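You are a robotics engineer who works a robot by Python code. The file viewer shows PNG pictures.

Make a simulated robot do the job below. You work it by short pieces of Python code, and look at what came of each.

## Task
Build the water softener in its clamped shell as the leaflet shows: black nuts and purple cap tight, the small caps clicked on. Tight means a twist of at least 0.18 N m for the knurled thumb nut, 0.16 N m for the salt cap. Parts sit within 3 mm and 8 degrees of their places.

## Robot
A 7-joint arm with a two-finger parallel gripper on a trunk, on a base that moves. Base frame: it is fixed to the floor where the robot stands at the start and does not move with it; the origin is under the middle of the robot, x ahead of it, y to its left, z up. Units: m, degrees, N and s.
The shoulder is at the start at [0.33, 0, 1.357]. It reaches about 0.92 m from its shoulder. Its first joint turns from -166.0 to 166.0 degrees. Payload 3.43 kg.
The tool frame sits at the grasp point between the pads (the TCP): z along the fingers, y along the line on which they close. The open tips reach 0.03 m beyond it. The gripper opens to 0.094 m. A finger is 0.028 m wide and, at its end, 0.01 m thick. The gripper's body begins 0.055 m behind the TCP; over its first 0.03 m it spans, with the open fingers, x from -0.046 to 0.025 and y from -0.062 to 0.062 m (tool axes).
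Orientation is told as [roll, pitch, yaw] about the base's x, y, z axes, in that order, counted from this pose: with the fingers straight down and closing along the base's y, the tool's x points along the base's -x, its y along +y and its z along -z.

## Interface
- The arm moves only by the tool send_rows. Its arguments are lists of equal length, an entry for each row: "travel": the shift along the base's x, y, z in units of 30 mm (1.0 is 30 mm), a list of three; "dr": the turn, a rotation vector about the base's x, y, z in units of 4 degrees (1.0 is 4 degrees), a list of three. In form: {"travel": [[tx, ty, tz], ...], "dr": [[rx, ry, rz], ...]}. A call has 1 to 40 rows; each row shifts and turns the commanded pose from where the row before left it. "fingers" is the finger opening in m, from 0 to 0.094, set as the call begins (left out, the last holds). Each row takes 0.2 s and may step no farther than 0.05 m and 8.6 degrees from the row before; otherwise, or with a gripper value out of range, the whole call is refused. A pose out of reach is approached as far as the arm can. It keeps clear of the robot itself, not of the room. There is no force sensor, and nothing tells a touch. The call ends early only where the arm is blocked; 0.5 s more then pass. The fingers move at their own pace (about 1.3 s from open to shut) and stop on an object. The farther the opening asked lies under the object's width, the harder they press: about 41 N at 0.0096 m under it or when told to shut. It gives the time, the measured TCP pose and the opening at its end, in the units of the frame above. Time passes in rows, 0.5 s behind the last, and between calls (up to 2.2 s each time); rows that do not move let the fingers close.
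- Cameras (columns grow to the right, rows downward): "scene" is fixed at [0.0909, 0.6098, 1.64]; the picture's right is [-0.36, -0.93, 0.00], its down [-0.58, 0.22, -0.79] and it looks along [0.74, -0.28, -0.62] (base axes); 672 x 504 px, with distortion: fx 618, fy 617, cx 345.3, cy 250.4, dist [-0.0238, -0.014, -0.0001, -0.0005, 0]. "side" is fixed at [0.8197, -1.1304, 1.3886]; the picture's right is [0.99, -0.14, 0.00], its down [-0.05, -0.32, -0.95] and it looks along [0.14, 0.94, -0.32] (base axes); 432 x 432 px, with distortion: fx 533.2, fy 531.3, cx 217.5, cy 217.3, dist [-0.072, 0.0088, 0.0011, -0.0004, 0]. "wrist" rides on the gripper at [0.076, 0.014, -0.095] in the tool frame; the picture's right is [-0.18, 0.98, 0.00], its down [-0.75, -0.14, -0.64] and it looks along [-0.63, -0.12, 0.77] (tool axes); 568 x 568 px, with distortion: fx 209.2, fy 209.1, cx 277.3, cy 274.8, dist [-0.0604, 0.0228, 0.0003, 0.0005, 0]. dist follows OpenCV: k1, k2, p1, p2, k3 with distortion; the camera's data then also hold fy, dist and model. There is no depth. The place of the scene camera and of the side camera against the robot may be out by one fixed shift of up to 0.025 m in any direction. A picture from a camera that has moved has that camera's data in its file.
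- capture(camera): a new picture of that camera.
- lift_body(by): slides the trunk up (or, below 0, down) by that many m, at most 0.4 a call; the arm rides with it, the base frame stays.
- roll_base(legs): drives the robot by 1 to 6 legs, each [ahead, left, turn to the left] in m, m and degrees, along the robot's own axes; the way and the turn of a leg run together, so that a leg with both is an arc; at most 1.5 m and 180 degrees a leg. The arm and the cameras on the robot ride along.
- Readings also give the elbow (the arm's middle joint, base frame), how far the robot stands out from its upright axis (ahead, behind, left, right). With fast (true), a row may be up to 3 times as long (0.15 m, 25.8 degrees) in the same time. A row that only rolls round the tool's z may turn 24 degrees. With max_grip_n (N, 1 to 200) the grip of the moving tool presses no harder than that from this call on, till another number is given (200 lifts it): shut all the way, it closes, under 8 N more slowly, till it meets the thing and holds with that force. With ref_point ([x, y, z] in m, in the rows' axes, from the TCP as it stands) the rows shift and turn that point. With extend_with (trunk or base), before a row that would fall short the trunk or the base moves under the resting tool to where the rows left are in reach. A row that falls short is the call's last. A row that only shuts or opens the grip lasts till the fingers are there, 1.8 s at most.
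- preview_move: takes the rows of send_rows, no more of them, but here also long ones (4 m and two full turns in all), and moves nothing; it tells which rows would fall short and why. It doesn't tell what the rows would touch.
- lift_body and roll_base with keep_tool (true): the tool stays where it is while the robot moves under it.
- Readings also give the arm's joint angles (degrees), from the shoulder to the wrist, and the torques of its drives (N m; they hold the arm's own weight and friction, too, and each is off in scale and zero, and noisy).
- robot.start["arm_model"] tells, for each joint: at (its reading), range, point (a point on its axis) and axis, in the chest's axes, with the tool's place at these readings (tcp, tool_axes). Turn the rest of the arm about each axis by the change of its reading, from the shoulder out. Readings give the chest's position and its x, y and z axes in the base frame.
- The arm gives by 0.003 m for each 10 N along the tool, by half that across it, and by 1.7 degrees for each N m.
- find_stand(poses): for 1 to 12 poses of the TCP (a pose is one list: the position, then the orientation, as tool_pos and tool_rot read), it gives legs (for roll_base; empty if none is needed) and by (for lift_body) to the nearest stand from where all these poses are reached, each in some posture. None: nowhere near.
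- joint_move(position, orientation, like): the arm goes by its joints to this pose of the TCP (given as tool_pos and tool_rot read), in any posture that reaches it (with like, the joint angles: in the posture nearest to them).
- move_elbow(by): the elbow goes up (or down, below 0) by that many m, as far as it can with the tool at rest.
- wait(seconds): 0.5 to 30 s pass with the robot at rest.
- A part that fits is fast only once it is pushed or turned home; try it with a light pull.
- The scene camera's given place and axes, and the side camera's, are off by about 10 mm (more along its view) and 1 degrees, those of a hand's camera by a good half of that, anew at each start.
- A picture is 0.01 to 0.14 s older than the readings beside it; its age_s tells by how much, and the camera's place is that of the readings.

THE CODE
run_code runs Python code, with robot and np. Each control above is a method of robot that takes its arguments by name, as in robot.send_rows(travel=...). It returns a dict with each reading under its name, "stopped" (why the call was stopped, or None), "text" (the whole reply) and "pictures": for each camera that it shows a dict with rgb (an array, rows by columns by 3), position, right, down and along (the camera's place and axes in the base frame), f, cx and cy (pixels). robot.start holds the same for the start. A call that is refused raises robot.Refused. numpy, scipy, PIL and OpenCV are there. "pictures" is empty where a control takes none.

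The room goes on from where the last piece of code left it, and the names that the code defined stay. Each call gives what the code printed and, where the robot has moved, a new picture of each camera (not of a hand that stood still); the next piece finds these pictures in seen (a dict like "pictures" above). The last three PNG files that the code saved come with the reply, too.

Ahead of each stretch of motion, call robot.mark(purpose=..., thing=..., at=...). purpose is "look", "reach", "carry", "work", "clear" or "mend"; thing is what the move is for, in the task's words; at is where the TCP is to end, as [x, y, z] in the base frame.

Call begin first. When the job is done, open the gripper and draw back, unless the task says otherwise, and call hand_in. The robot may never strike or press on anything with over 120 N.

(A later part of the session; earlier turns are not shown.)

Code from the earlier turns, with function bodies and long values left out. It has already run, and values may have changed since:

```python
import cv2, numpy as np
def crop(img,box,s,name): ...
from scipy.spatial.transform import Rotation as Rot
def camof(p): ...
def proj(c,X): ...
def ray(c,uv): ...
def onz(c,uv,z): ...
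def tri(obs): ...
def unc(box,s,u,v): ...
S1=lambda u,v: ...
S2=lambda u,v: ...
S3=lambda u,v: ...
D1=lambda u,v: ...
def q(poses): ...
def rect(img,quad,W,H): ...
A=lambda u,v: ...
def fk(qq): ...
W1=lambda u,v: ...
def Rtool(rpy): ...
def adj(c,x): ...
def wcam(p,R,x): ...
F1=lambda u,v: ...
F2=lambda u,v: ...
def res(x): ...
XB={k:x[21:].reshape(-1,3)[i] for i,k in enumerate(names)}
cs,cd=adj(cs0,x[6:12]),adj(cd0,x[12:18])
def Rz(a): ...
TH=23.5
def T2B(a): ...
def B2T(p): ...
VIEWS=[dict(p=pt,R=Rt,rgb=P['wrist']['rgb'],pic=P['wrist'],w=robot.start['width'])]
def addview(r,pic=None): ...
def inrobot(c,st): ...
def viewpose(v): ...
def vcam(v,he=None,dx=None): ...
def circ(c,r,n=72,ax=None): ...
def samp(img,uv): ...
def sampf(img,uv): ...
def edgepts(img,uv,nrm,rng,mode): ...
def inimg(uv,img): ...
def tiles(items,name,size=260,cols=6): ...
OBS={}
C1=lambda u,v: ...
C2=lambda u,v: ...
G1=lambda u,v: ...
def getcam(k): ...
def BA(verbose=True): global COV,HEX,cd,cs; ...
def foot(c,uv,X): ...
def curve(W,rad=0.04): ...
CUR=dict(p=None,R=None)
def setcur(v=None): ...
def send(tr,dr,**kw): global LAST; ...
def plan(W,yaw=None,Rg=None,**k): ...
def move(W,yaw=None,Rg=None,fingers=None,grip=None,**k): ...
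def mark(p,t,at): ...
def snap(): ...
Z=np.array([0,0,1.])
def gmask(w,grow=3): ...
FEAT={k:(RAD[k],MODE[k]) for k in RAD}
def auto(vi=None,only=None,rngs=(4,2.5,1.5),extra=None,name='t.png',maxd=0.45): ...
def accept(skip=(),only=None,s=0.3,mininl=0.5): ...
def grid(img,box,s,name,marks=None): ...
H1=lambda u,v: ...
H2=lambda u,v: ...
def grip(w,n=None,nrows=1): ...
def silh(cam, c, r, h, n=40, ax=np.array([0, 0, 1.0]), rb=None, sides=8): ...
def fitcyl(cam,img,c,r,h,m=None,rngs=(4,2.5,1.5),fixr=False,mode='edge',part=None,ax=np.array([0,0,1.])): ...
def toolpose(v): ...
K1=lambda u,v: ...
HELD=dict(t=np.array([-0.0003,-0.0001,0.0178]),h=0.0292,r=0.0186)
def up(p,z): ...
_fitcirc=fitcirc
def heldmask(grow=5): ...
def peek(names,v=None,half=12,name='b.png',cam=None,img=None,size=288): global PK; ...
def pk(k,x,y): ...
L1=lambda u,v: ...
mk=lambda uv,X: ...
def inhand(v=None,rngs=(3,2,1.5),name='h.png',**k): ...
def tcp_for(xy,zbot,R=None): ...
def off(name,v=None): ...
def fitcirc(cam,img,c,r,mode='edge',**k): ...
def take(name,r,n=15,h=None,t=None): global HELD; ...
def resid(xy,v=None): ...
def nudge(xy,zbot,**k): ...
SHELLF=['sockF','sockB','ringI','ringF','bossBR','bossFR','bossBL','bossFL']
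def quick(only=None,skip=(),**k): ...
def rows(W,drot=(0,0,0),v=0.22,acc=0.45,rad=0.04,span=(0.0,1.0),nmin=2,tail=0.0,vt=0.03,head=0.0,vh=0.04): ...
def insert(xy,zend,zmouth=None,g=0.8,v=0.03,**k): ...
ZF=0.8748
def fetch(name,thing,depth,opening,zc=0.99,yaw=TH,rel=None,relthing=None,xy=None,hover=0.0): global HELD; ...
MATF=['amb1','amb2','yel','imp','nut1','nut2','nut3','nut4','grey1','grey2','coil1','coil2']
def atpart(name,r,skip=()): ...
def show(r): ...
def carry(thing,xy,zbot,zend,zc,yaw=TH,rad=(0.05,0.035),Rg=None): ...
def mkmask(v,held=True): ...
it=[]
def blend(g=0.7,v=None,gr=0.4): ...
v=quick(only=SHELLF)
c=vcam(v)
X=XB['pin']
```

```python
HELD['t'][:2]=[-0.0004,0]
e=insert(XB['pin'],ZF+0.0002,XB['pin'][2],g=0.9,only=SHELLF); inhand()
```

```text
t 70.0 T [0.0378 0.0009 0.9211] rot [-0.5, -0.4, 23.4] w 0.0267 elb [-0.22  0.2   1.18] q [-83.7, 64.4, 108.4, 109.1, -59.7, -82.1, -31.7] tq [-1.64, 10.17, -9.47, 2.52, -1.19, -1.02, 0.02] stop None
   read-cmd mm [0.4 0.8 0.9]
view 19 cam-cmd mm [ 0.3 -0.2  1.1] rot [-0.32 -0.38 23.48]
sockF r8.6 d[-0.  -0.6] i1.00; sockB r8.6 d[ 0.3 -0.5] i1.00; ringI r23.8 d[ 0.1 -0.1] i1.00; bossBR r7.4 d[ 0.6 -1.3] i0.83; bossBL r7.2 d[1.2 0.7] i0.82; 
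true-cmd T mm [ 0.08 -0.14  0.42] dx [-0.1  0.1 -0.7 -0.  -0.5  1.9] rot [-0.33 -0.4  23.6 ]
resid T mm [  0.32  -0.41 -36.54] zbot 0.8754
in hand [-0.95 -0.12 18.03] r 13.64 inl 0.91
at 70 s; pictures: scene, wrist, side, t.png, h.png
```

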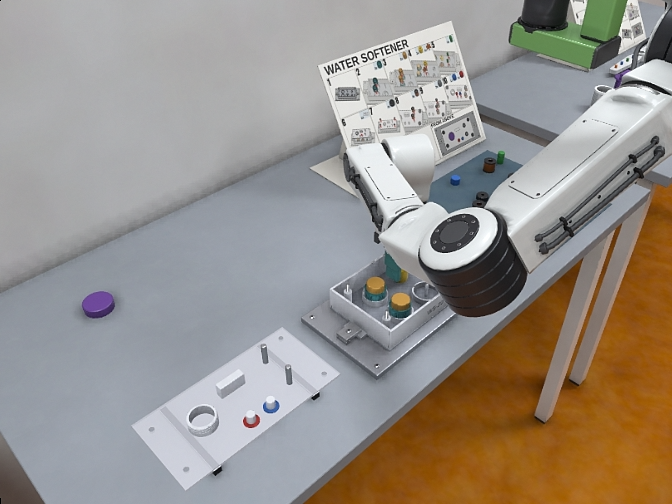

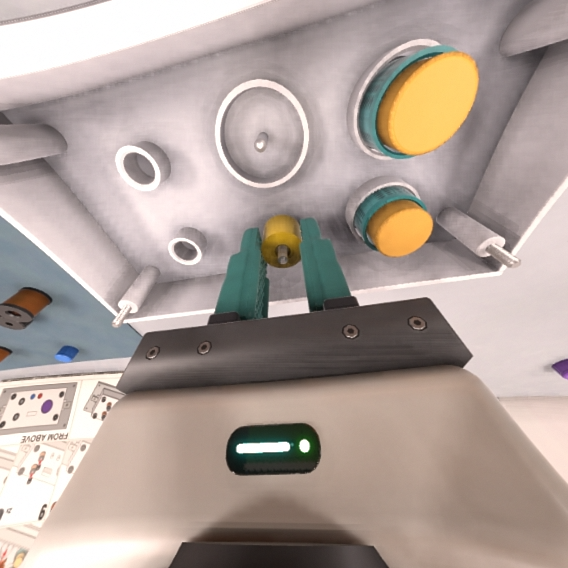

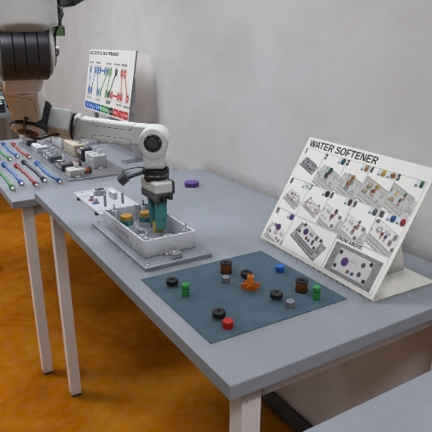

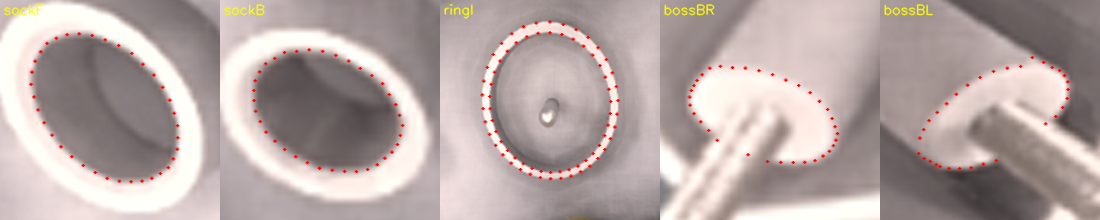

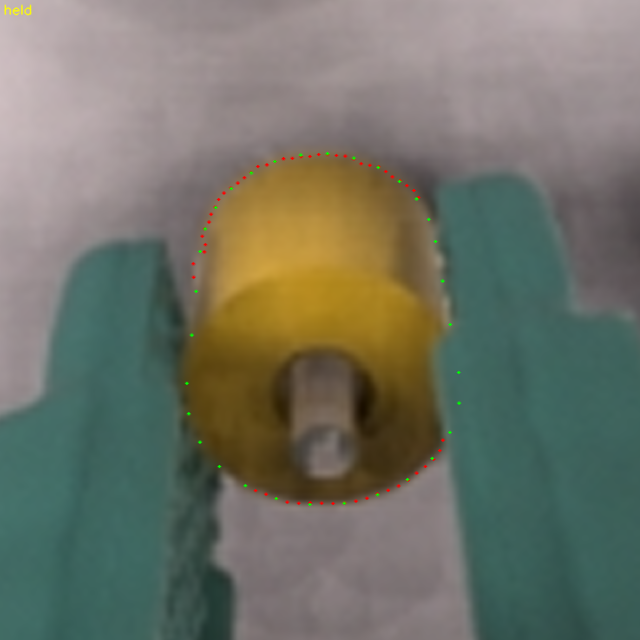

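```python
ZF=0.8752
v=fetch('imp','orange impeller',0.013,0.038,rel=0.038,relthing='yellow float')
auto(only=MATF); accept(mininl=0.8); BA(0)
p,R=toolpose(v); print('true-cmd T mm',np.round((p-v['cmd'][0])@Rz(TH)*1000,2),'map in tool',np.round(R.T@(XB['imp']-p)*1000,2))
c=vcam(v); tiles([('imp',v['rgb'],proj(c,XB['imp'])[0],50,[proj(c,circ(XB['imp'],0.0065,24)),proj(c,circ(up(XB['imp'],0.8582),0.021,36))])],'a.png',size=600)
```

```text
t 70.5 T [0.0344 0.0003 0.92  ] rot [0.0, -0.1, 23.4] w 0.0377 elb [-0.22  0.2   1.18] q [-83.7, 64.5, 108.5, 109.2, -59.6, -82.5, -31.9] tq [0.33, 10.38, -12.48, 3.24, -1.25, -0.02, -0.07] stop None
   read-cmd mm [-2.4 -1.1 -0.2]
t 75.0 T [ 0.0698 -0.3884  0.9084] rot [0.0, 0.0, 23.4] w 0.0377 elb [-0.   -0.07  1.14] q [-18.6, 53.0, 89.8, 90.1, -53.0, -90.2, -71.6] tq [0.29, 11.3, -11.95, 4.0, -1.01, 0.03, -0.09] stop None
   read-cmd mm [ 0.2  0.4 -0.3]
view 20 cam-cmd mm [-0.2 -1.5 -0.6] rot [-0.06  0.05 23.61]
imp r3.4 d[-0.8 -1.1] i1.00; coil1 r14.0 d[-0.6 -1.5] i0.93; grey1 r8.9 d[-0.6 -1.1] i0.89; grey2 r9.0 d[-0.8 -0.7] i0.93; 
true-cmd T mm [-0.37 -0.41 -0.28] map in tool [-0.29  0.25 16.78]
at 75 s; pictures: scene, wrist, side, t.png, a.png
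```

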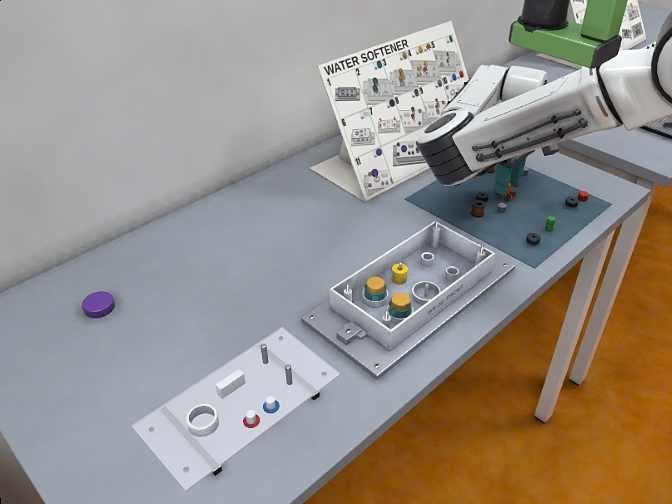

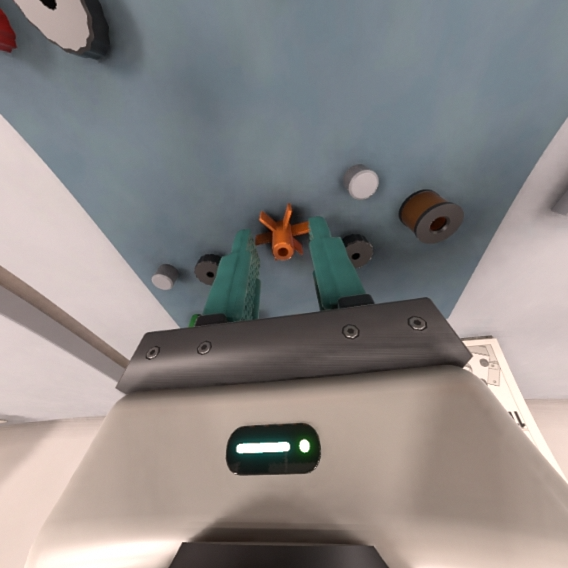

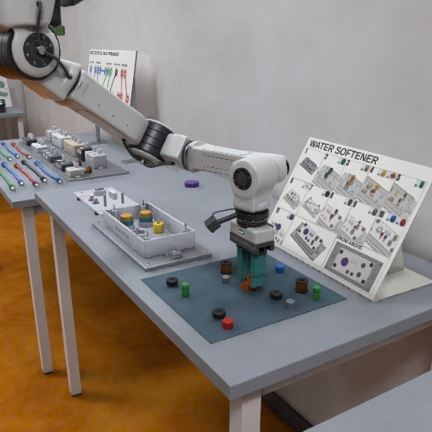

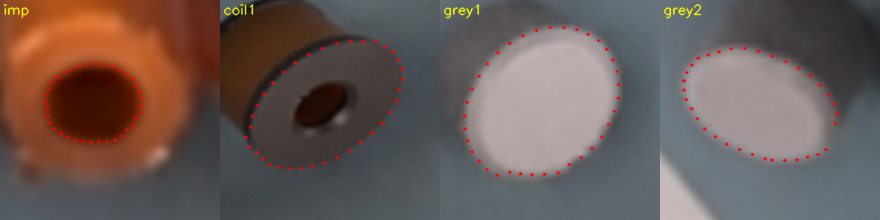

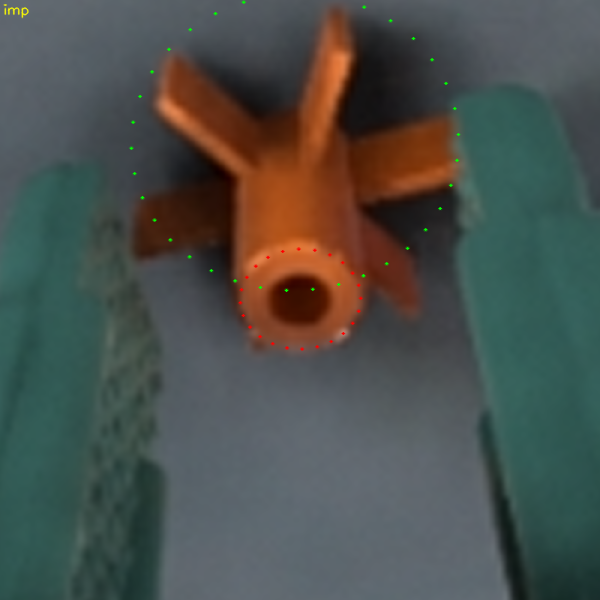

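```python
blend(0.4)
take('imp',0.007)
XB['iseat']=up(0.6*XB['ringI']+0.4*XB['ipin'],XB['ipin'][2]); print(B2T(XB['ringI']),B2T(XB['ipin']))
carry('orange impeller',XB['iseat'],XB['iseat'][2]+0.005,ZF,0.965)
def holefit(r,mode='up',v=None,dz=0.0,name='h.png',rngs=(3,2,1.5)):
    v=v or VIEWS[-1]; p,R=toolpose(v); c=vcam(v)
    f=_fitcirc(c,v['rgb'],p+R@(HELD['t']+Z*dz),r,mode,rngs=rngs,mask=mkmask(v,False)); t=R.T@(f['c']-p)
    print('top in hand',np.round(t*1000,2),'r %.2f inl %.2f'%(f['r']*1000,f['inl']))
    b=p+R@(HELD['t']+Z*HELD['h'])
    if name: tiles([('held',v['rgb'],f['uv']-[0,12],50,[f['e'][::2],proj(c,circ(b,HELD.get('rb',HELD['r']),48))])],name,size=600)
    return t
HELD['rb']=0.0205
v=quick(only=[k for k in SHELLF if k!='ringI']); t=holefit(0.0034); off('iseat')
```

```text
t 77.7 T [ 0.0702 -0.3883  0.9083] rot [0.0, 0.1, 23.5] w 0.0132 elb [-0.   -0.07  1.13] q [-18.5, 53.0, 89.7, 89.9, -53.0, -90.3, -71.4] tq [0.53, 11.3, -12.75, 4.45, -1.33, 0.01, -0.1] stop None
   read-cmd mm [ 0.6  0.9 -0.3]
{'t': array([-0.0003, -0.0001,  0.0168]), 'r': 0.007, 'h': np.float64(0.033046680728691324)}
[-0.0236  0.0002  0.8858] [-0.024   0.0003  0.9009]
t 82.2 T [-0.0255 -0.0012  0.9557] rot [0.0, 0.1, 23.5] w 0.0132 elb [-0.27  0.22  1.21] q [-91.4, 68.9, 111.7, 121.9, -60.7, -84.2, -36.3] tq [0.94, 9.49, -11.89, 3.79, -1.09, -0.12, -0.1] stop None
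   read-cmd mm [-0.8 -2.  -0. ]
view 21 cam-cmd mm [-0.1 -1.8  0.7] rot [ 0.08  0.13 23.69]
sockF r8.5 d[-0.1 -1.2] i1.00; sockB r8.4 d[ 0.  -1.3] i0.60; bossBR r7.2 d[ 0.4 -1.2] i0.90; bossFR r7.3 d[ 0.1 -1.5] i0.90; bossBL r7.2 d[ 0.1 -0.3] i0.93; bossFL r7.2 d[-0.2 -0.8] i0.81; 
true-cmd T mm [-0.55 -0.79  0.38] dx [-0.1  0.8 -0.3  0.8  0.5 -0.7] rot [ 0.13  0.13 23.65]
top in hand [-0.01 -0.04 16.78] r 3.42 inl 0.81
part bottom - iseat mm [-0.67 -0.68  5.38]
at 82 s; pictures: scene, wrist, side, t.png, h.png
```

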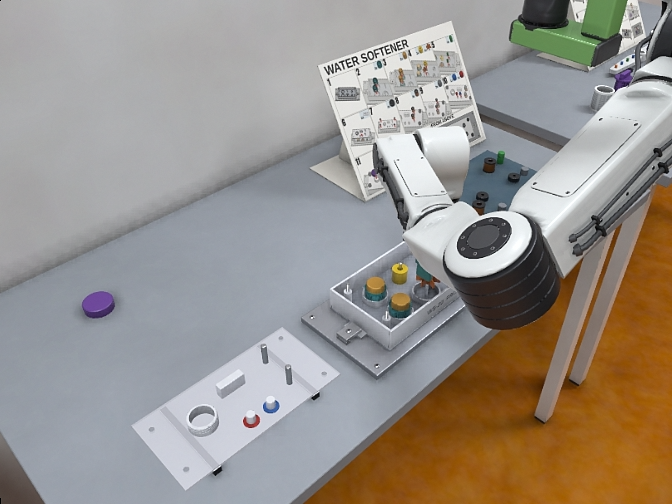

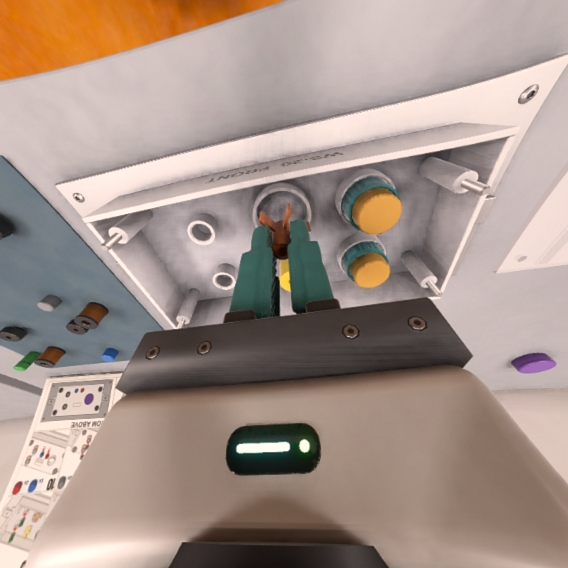

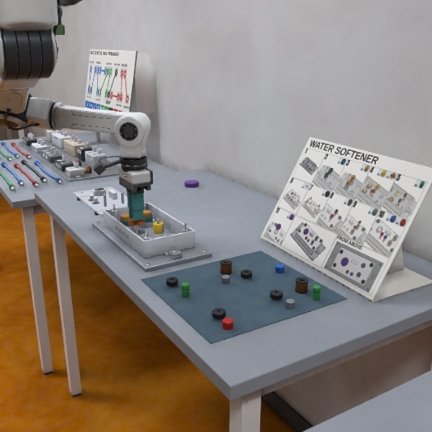

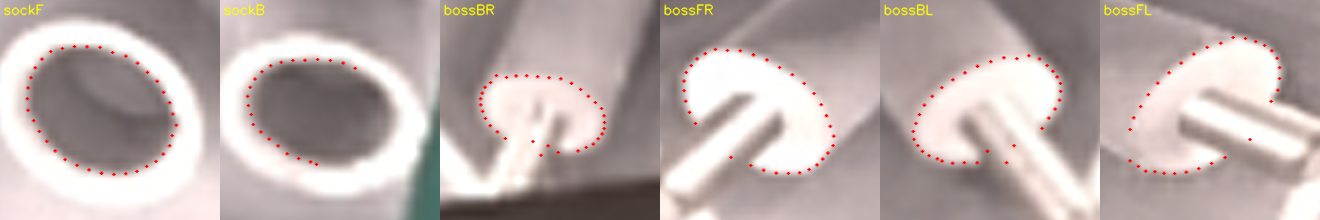

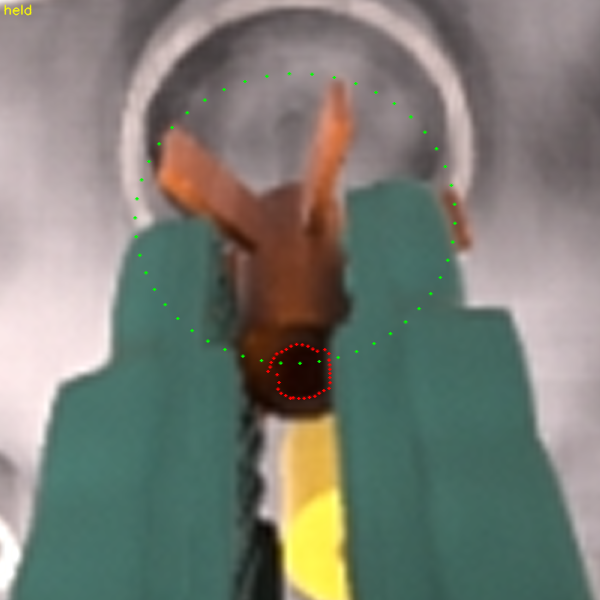

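```python
e=insert(XB['iseat'],ZF+0.0003,XB['iseat'][2],g=0.7,only=[k for k in SHELLF if k!='ringI']); holefit(0.0034)
```

```text
t 84.0 T [-0.0237  0.0008  0.9242] rot [0.0, 0.1, 23.5] w 0.0132 elb [-0.27  0.21  1.19] q [-91.6, 66.7, 114.7, 118.6, -57.6, -81.6, -34.7] tq [0.17, 9.03, -11.0, 4.18, -1.03, 0.03, -0.06] stop None
   read-cmd mm [ 0.1  0.6 -1.1]
view 22 cam-cmd mm [0.6 0.7 0.1] rot [ 0.03  0.13 23.68]
sockF r8.5 d[ 1.  -0.1] i1.00; sockB r8.4 d[ 1.3 -0.4] i0.62; bossFR r7.2 d[ 1.1 -0.6] i0.88; bossBL r7.3 d[1.6 0.8] i0.54; bossFL r7.2 d[0.8 0.7] i0.81; 
true-cmd T mm [ 0.21  0.2  -0.41] dx [-0.5 -0.4 -0.5  0.4  0.  -0.7] rot [ 0.05  0.13 23.64]
resid T mm [  0.14   0.2  -25.81] zbot 0.8751
top in hand [-0.89  0.4  16.77] r 2.70 inl 0.61
at 84 s; pictures: scene, wrist, side, t.png, h.png
```

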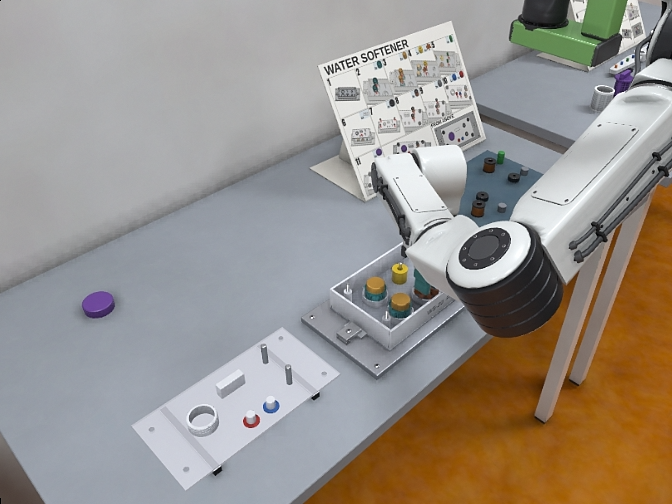

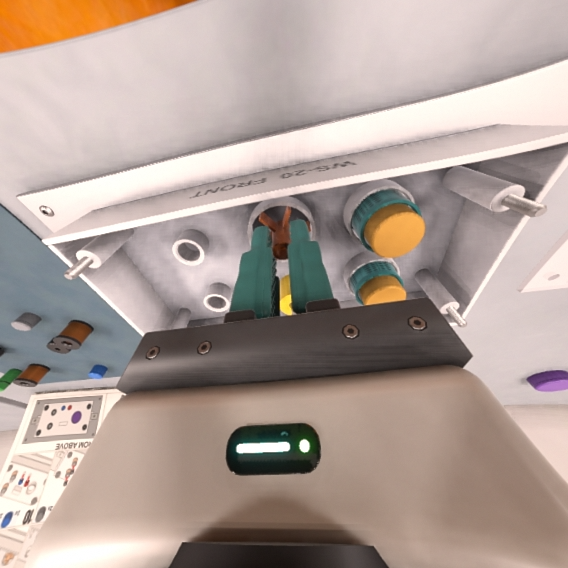

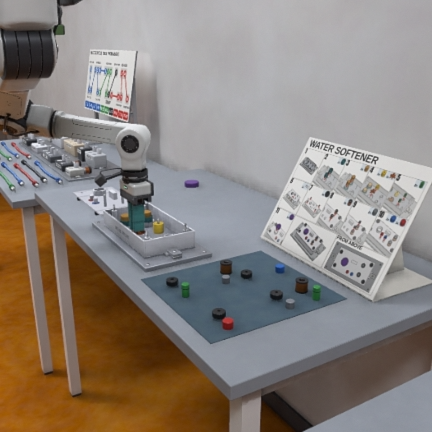

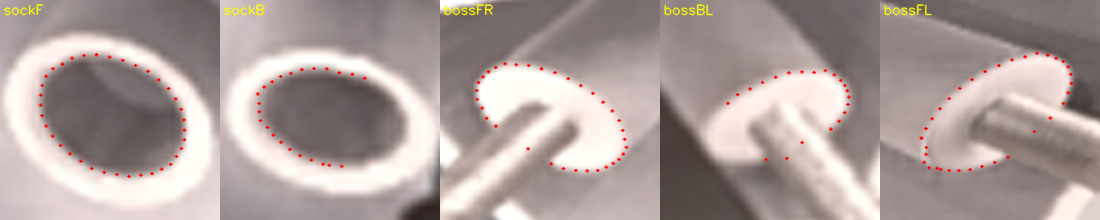

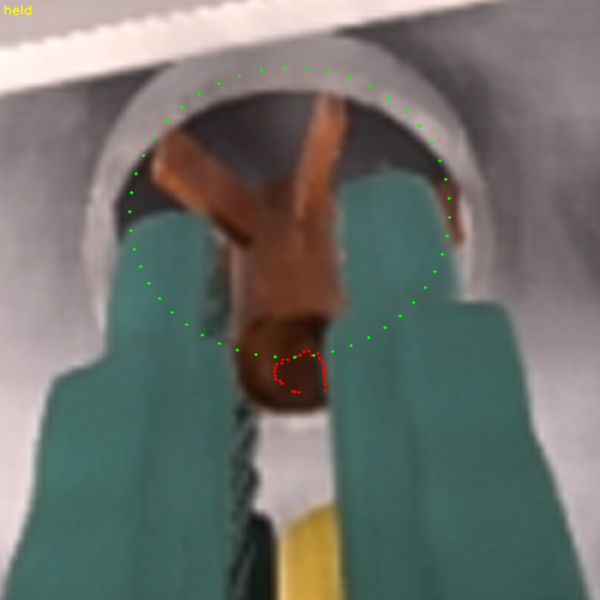

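```python
blend(0.4); FEAT.pop('ringI')
v=fetch('gr2','green plunger',0.011,0.026,rel=0.026,relthing='orange impeller'); atpart('gr2',0.0076)
```

```text
t 85.0 T [-0.0236  0.0009  0.9239] rot [0.0, 0.1, 23.5] w 0.0263 elb [-0.27  0.21  1.2 ] q [-91.6, 66.7, 114.7, 118.5, -57.6, -81.6, -34.7] tq [0.53, 9.24, -11.52, 3.62, -1.14, -0.04, -0.03] stop None
   read-cmd mm [ 0.1  0.6 -1.3]
t 90.1 T [ 0.1596 -0.4975  0.907 ] rot [0.0, 0.1, 23.5] w 0.0263 elb [ 0.02 -0.21  1.18] q [7.6, 59.5, 75.7, 52.8, -57.5, -82.1, -59.0] tq [0.44, 15.41, -10.99, 3.45, -1.12, 0.0, -0.02] stop None
   read-cmd mm [ 0.   1.5 -0.2]
view 23 cam-cmd mm [ 0.1  0.7 -0.3] rot [-0.06  0.14 23.62]
coil2 r14.0 d[ 0.9 -0.4] i0.65; nut3 r3.2 d[ 0.5 -0.5] i1.00; grey2 r8.9 d[ 0.5 -0.3] i1.00; 
true-cmd T mm [ 0.02  0.85 -0.21] dx [-0.5  0.   0.1  0.   0.3 -0.1]
map in tool [-0.14 -0.88 18.84]
outline in tool [-0.44 -1.48 18.84] r 7.26 inl 0.79
at 90 s; pictures: scene, wrist, side, t.png, h.png
```

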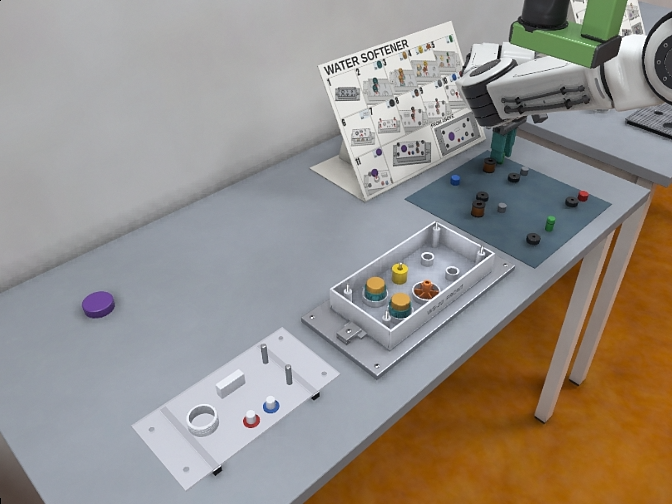

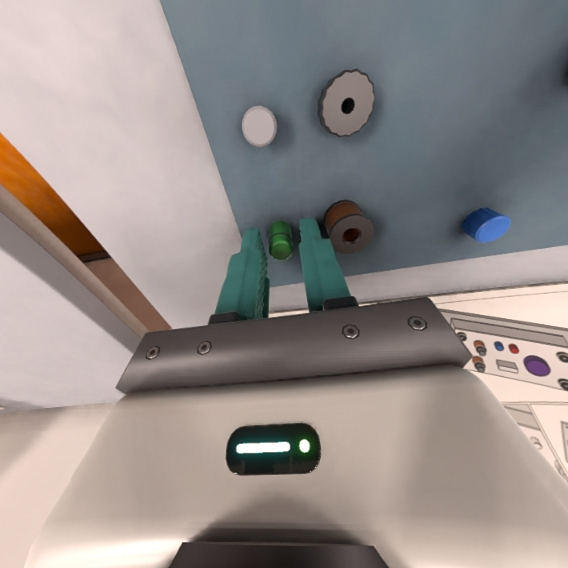

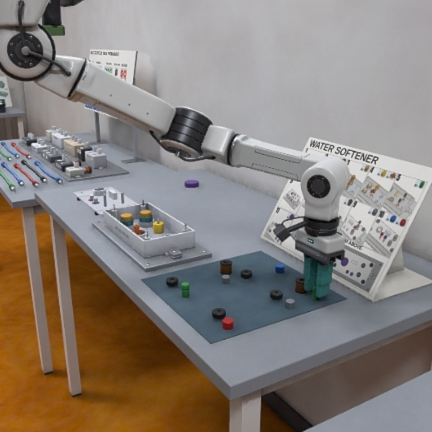

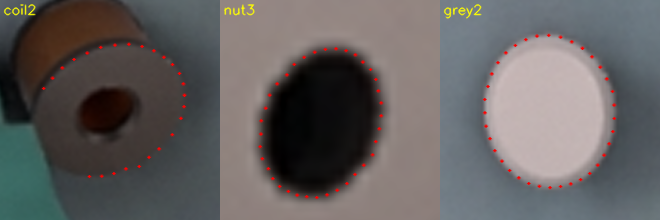

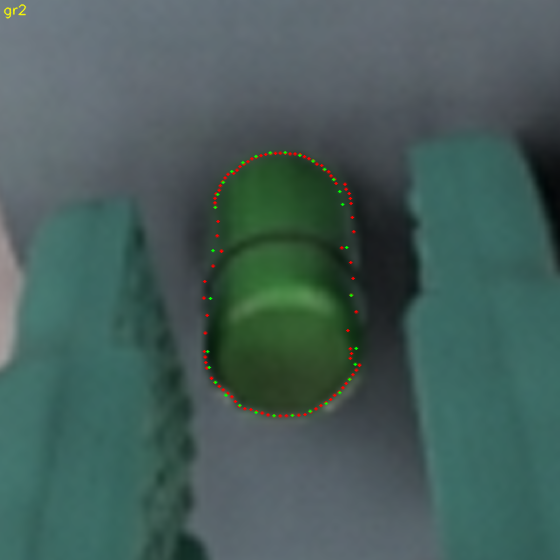

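```python
blend(0.3)
take('gr2',0.0076); HELD['t'][:2]=[-0.0003,0]
carry('green plunger',XB['sockB'],XB['sockB'][2]+0.006,ZF,0.965)
v=quick(only=SHELLF,skip=['sockB']); t=inhand(); off('sockB')
```

```text
t 91.7 T [ 0.1591 -0.4978  0.9074] rot [-0.1, 0.0, 23.5] w 0.0149 elb [ 0.02 -0.2   1.18] q [7.5, 59.4, 75.7, 53.2, -57.4, -82.1, -59.1] tq [0.59, 16.2, -10.59, 3.06, -1.02, -0.02, 0.02] stop None
   read-cmd mm [-0.2  0.8  0.2]
{'t': array([-0.0001, -0.0001,  0.0188]), 'r': 0.0076, 'h': np.float64(0.02957743766578913)}
t 96.5 T [ 0.0336 -0.0719  0.9441] rot [-0.1, 0.0, 23.5] w 0.0149 elb [-0.18  0.18  1.17] q [-76.4, 61.1, 105.6, 115.4, -57.6, -89.5, -43.3] tq [-0.35, 8.34, -11.14, 3.87, -1.07, 0.05, -0.03] stop None
   read-cmd mm [0.8 0.4 0.8]
view 24 cam-cmd mm [ 0.4 -0.3  0.8] rot [-0.21  0.03 23.58]
sockF r8.6 d[ 0.1 -0.6] i1.00; bossFR r7.1 d[-0.1 -1.2] i0.82; 
true-cmd T mm [0.28 0.05 0.01] dx [-0.2  0.5 -0.8  0.5 -0.3  0. ] rot [-0.19  0.   23.58]
in hand [-0.83 -0.25 18.84] r 7.34 inl 0.87
part bottom - sockB mm [ 0.27 -0.03  5.97]
at 97 s; pictures: scene, wrist, side, t.png, h.png
```

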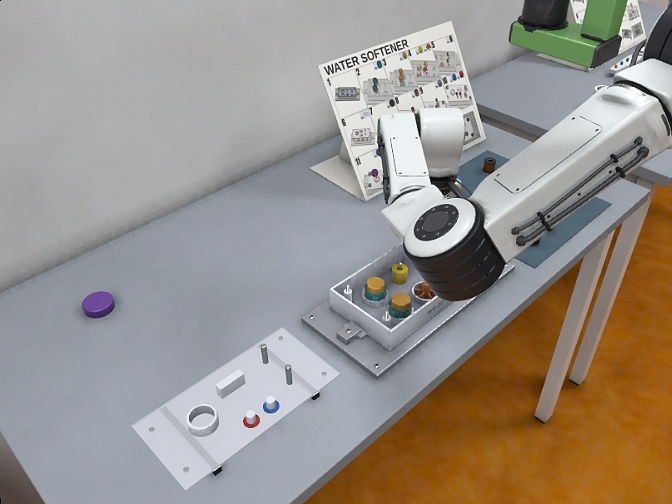

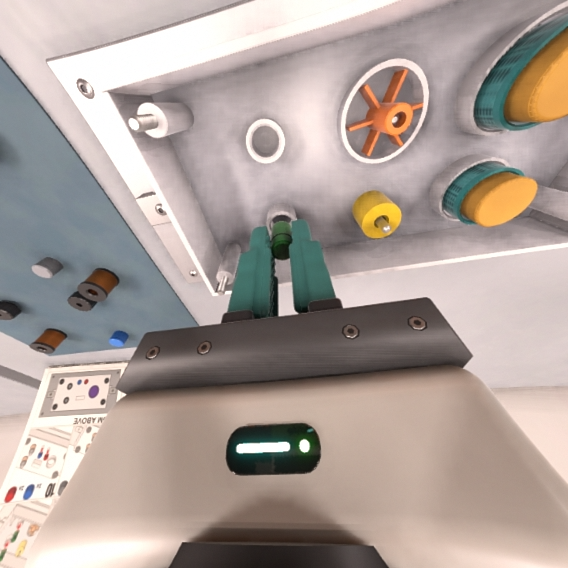

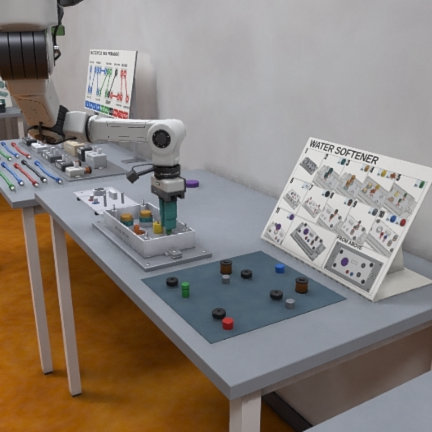

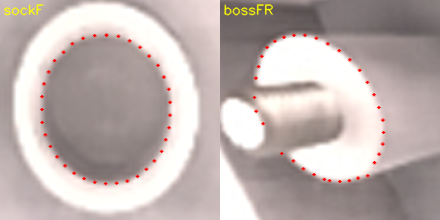

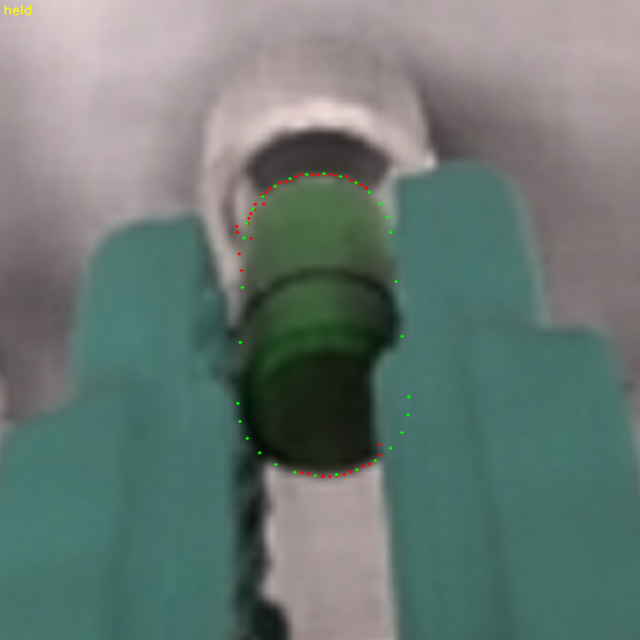

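```python
FEAT['ringI']=(.0235,'band'); auto(only=['ringI'],extra=heldmask()); accept(s=0.25,mininl=0.6); BA(0)
c=vcam(v); f=_fitcirc(c,v['rgb'],XB['sockB'],0.0085,'up',rngs=(2,1.5),fixr=True,mask=mkmask(v),n=144)
print(None if f is None else np.round((f['c']-XB['sockB'])@Rz(TH)*1000,2))
HELD['t'][:2]=[-0.0006,-0.0001]; off('sockB')
p,R=toolpose(v); b=p+R@(HELD['t']+Z*HELD['h'])
tiles([('s',v['rgb'],proj(c,XB['sockB'])[0],28,[proj(c,circ(XB['sockB'],0.0085,36)),proj(c,circ(b,0.0074,36))])],'a.png',size=600)
```

```text
ringI r23.7 d[0.  0.2] i1.00; 
[-0.17 -0.06  0.  ]
part bottom - sockB mm [ 0.57 -0.18  5.85]
at 97 s; pictures: t.png, a.png
```

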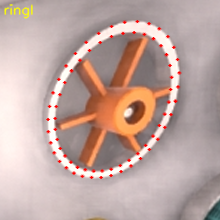

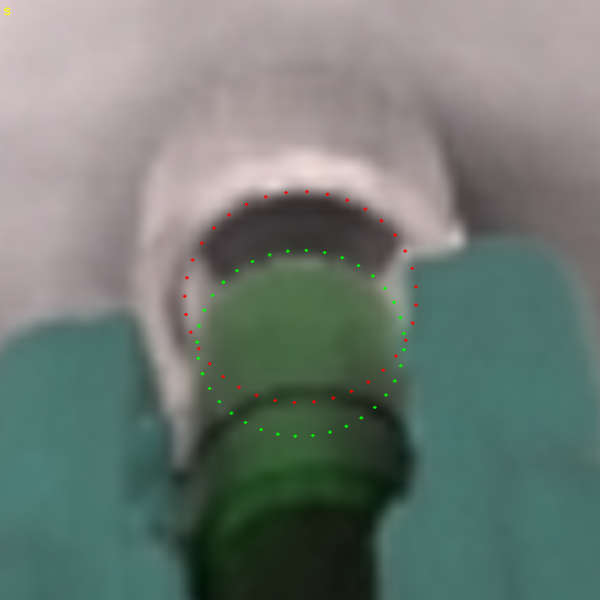

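```python
e=insert(XB['sockB'],ZF+0.0002,XB['sockB'][2],g=0.7,v=0.02,only=SHELLF,skip=['sockB']); inhand()
```

```text
t 98.1 T [ 0.0311 -0.073   0.925 ] rot [-0.2, 0.0, 23.5] w 0.0149 elb [-0.19  0.17  1.16] q [-76.8, 59.9, 107.5, 113.8, -55.7, -87.9, -42.5] tq [0.2, 8.7, -10.81, 3.88, -1.35, -0.02, -0.12] stop None
   read-cmd mm [-0.7 -1.5  1.2]
view 25 cam-cmd mm [-2.1 -0.7  1.8] rot [-0.14  0.02 23.64]
sockF r8.7 d[-1.3  0.5] i1.00; bossFR r7.1 d[-1.4 -0. ] i0.82; ringI r23.8 d[-1.4  1.1] i1.00; 
true-cmd T mm [-0.83 -0.38  1.01] dx [ 1.4  0.  -0.8  0.  -1.3 -0.5] rot [-0.16 -0.05 23.61]
resid T mm [ -0.8   -0.45 -12.5 ] zbot 0.8764
in hand [-0.97 -0.18 18.84] r 7.09 inl 0.68
at 98 s; pictures: scene, wrist, side, t.png, h.png
```

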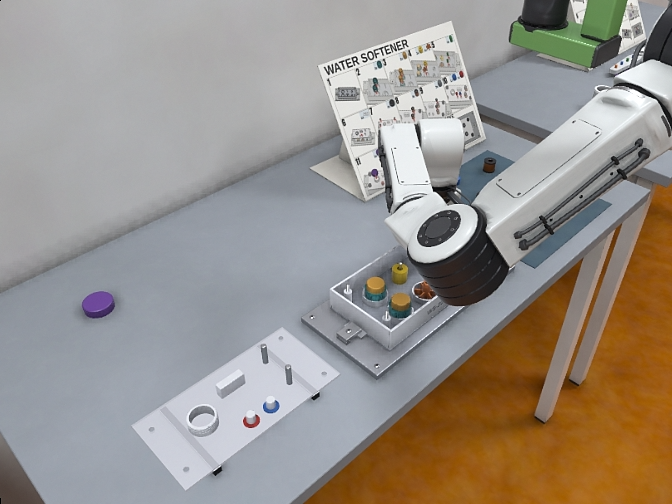

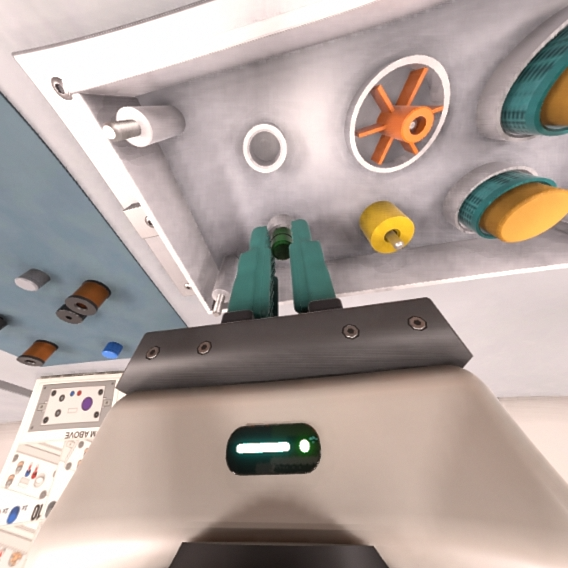

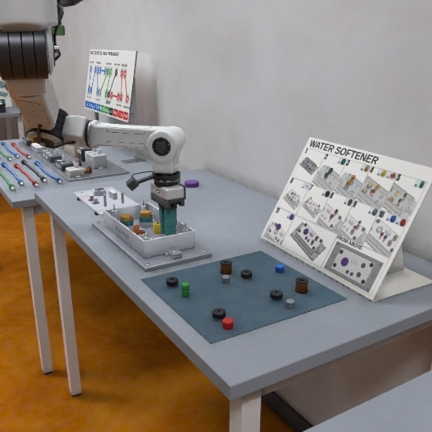

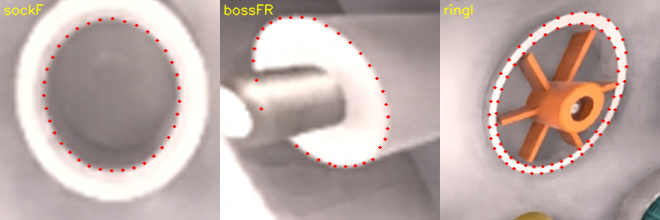

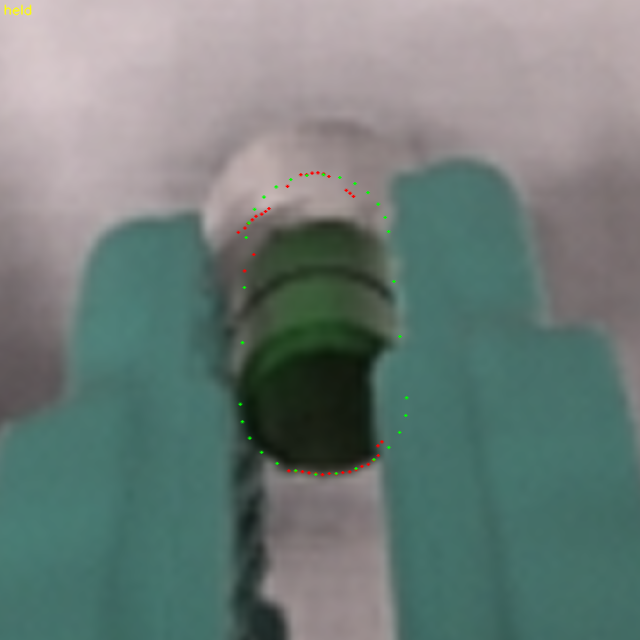

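```python
blend(0.3); FEAT.pop('sockB')
v=fetch('gr1','green plunger',0.011,0.026,rel=0.026,relthing='green plunger'); atpart('gr1',0.0076)
```

```text
t 98.9 T [ 0.0312 -0.0731  0.9246] rot [-0.2, -0.1, 23.4] w 0.0261 elb [-0.19  0.17  1.16] q [-76.8, 59.8, 107.5, 113.7, -55.7, -87.8, -42.4] tq [-0.31, 9.02, -11.68, 3.71, -1.19, -0.03, -0.02] stop None
   read-cmd mm [-0.4 -1.4  0.5]
t 102.8 T [-0.0645 -0.3463  0.9077] rot [0.0, -0.1, 23.6] w 0.0261 elb [-0.02 -0.02  1.14] q [-28.0, 54.5, 108.2, 114.1, -50.6, -90.2, -92.0] tq [-0.05, 8.48, -11.04, 4.37, -1.08, 0.04, -0.03] stop None
   read-cmd mm [ 0.3 -0.1  0.4]
view 26 cam-cmd mm [-0.1  0.7 -0.3] rot [-0.16 -0.05 23.57]
nut1 r3.1 d[-0.2  0.3] i1.00; nut2 r3.1 d[-0.3  0.2] i1.00; 
true-cmd T mm [ 0.39  0.49 -0.31] dx [ 0.3 -0.1 -0.  -0.2 -0.2  0.4]
map in tool [ 0.42 -0.42 18.7 ]
outline in tool [-0.08 -0.49 18.7 ] r 7.42 inl 0.78
at 103 s; pictures: scene, wrist, side, t.png, h.png
```

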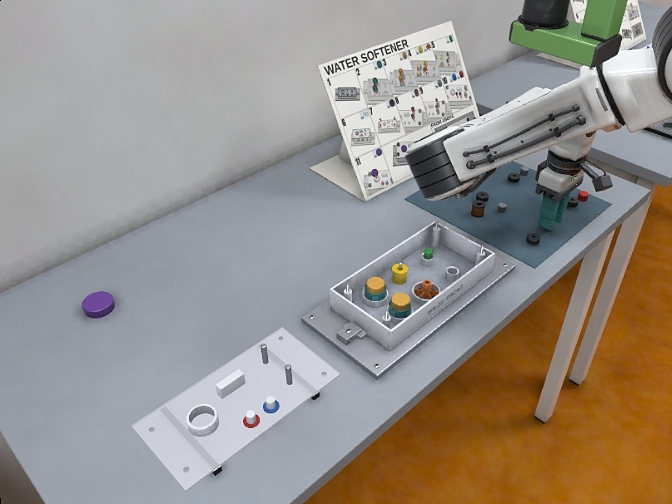

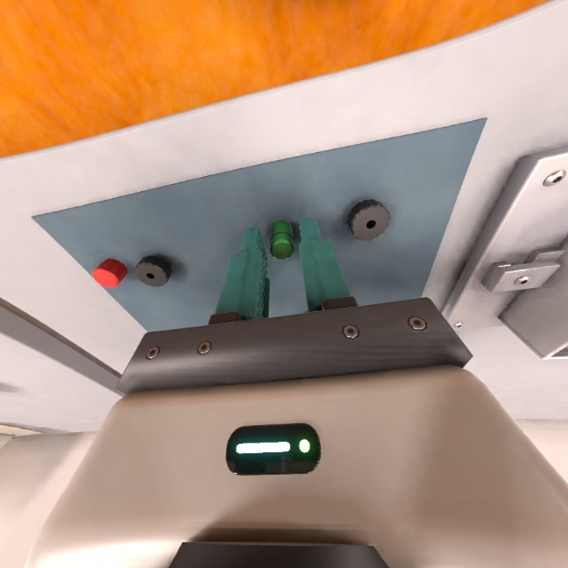

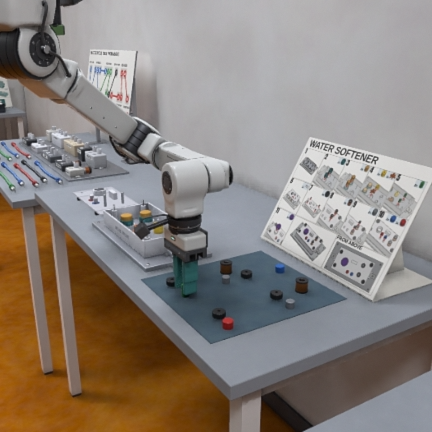

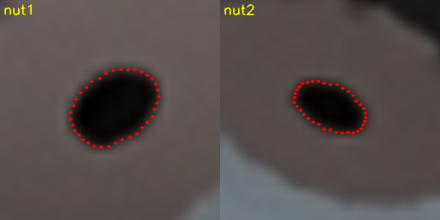

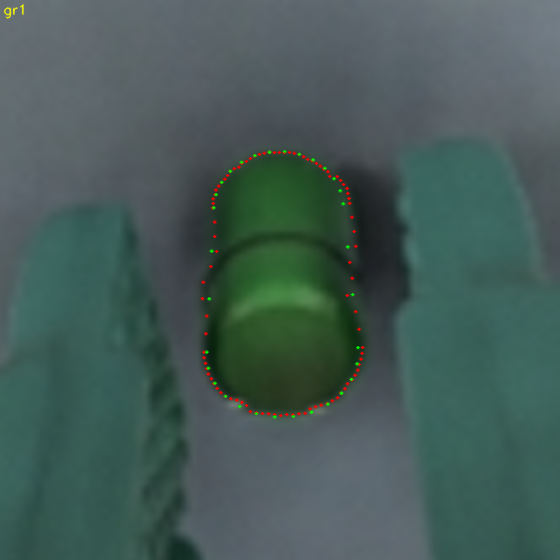

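```python
blend(0.3)
take('gr1',0.0076); HELD['t'][:2]=[0.0,-0.0001]
carry('green plunger',XB['sockF'],XB['sockF'][2]+0.006,ZF,0.965)
v=quick(only=SHELLF,skip=['sockF']); t=inhand(); off('sockF')
c=vcam(v); f=_fitcirc(c,v['rgb'],XB['sockF'],0.0085,'up',rngs=(2,1.5),fixr=True,mask=mkmask(v),n=144)
print(None if f is None else np.round((f['c']-XB['sockF'])@Rz(TH)*1000,2))
```

```text
t 104.5 T [-0.0647 -0.3464  0.9062] rot [-0.2, 0.0, 23.4] w 0.015 elb [-0.02 -0.02  1.13] q [-28.0, 54.4, 108.1, 114.0, -50.7, -90.2, -91.9] tq [-0.31, 7.94, -10.55, 3.83, -1.0, -0.06, -0.05] stop None
   read-cmd mm [ 0.1 -0.5 -1. ]
{'t': array([ 0.0004, -0.0001,  0.0187]), 'r': 0.0076, 'h': np.float64(0.029603425975443964)}
t 108.4 T [-0.0248 -0.072   0.9438] rot [0.1, -0.2, 23.4] w 0.015 elb [-0.18  0.21  1.24] q [-75.9, 73.8, 118.2, 124.3, -59.9, -77.4, -55.9] tq [-0.05, 9.61, -10.48, 3.01, -1.01, -0.07, -0.08] stop None
   read-cmd mm [ 0.3 -0.3  0.6]
view 27 cam-cmd mm [0.1 1.  0.6] rot [ 0.2  -0.21 23.52]
bossFR r7.1 d[1.1 0.4] i0.78; bossBL r7.3 d[2.3 2.7] i0.85; ringI r23.8 d[1.3 1.3] i0.98; 
true-cmd T mm [-0.24  0.18 -0.2 ] dx [-0.4 -0.9 -0.8 -1.7  0.1 -0.1] rot [ 0.12 -0.16 23.51]
in hand [-0.11 -0.07 18.7 ] r 7.39 inl 0.89
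part bottom - sockF mm [-0.13  0.22  5.73]
None
at 108 s; pictures: scene, wrist, side, t.png, h.png
```

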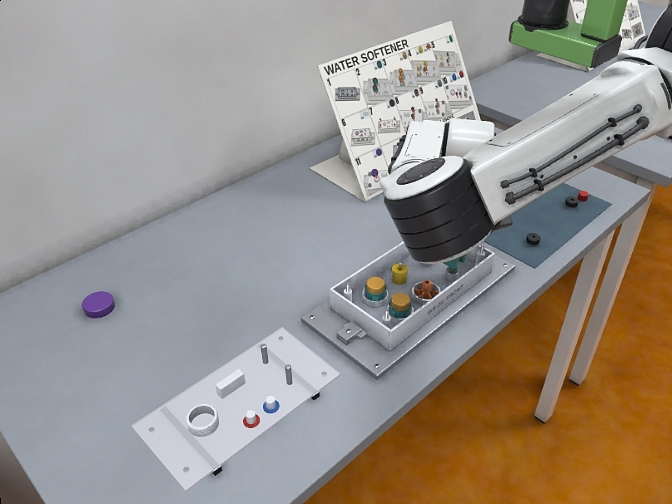

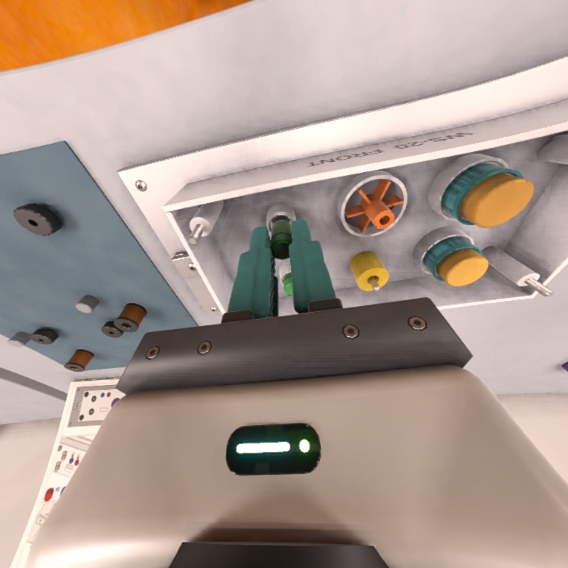

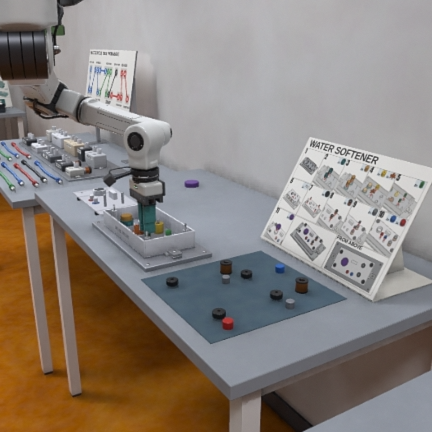

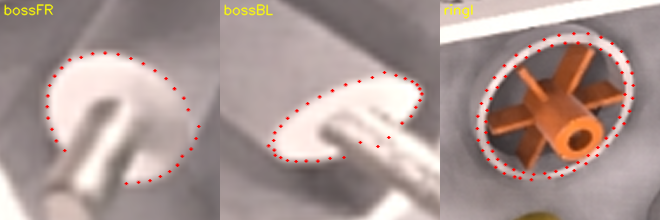

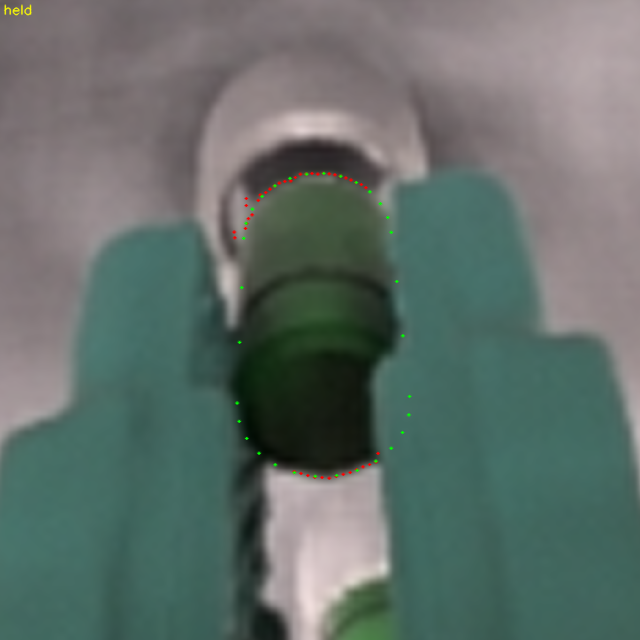

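```python
e=insert(XB['sockF'],ZF,XB['sockF'][2],g=0.5,v=0.02,only=SHELLF,skip=['sockF']); inhand()
# lid geometry from the still pictures
for k,a in dict(hdA=S3(576,421),hdB=S3(715,324),hdC=S3(748,352),hdD=S3(606,446),pegR=S3(783,594),pegB=S3(903,508)).items(): OBS[('scene',k)]=(a,0.5)
print(B2T(onz(cs,[S3(614,503),S3(751,410),S3(789,636),S3(908,548),S3(873,287),S3(1017,412)],0.8744)))
```

```text
t 110.1 T [-0.0263 -0.0729  0.9214] rot [0.1, -0.2, 23.4] w 0.015 elb [-0.18  0.2   1.23] q [-75.9, 72.1, 120.1, 122.1, -57.7, -76.0, -55.2] tq [-0.52, 9.5, -10.99, 3.05, -1.13, 0.01, 0.01] stop None
   read-cmd mm [-0.7 -1.7 -2.1]
view 28 cam-cmd mm [-0.2 -1.7  0.1] rot [ 0.15 -0.24 23.56]
bossFR r7.1 d[-0.1 -1.9] i0.81; bossBL r7.7 d[0.7 1.6] i0.54; ringI r23.8 d[-0.1 -0.8] i0.89; 
true-cmd T mm [-0.34 -0.41 -0.72] dx [ 0.1  1.2 -0.8  0.4 -0.2 -0.3] rot [ 0.16 -0.26 23.54]
resid T mm [ -0.18  -0.31 -14.52] zbot 0.8745
in hand [ 0.45  0.09 18.7 ] r 7.93 inl 0.76
[[ 0.0443  0.3882  0.8744]
 [ 0.0438  0.3463  0.8744]
 [-0.0173  0.3817  0.8744]
 [-0.0173  0.3451  0.8744]
 [ 0.0539  0.2986  0.8744]
 [-0.004   0.2988  0.8744]]
at 110 s; pictures: scene, wrist, side, t.png, h.png
```

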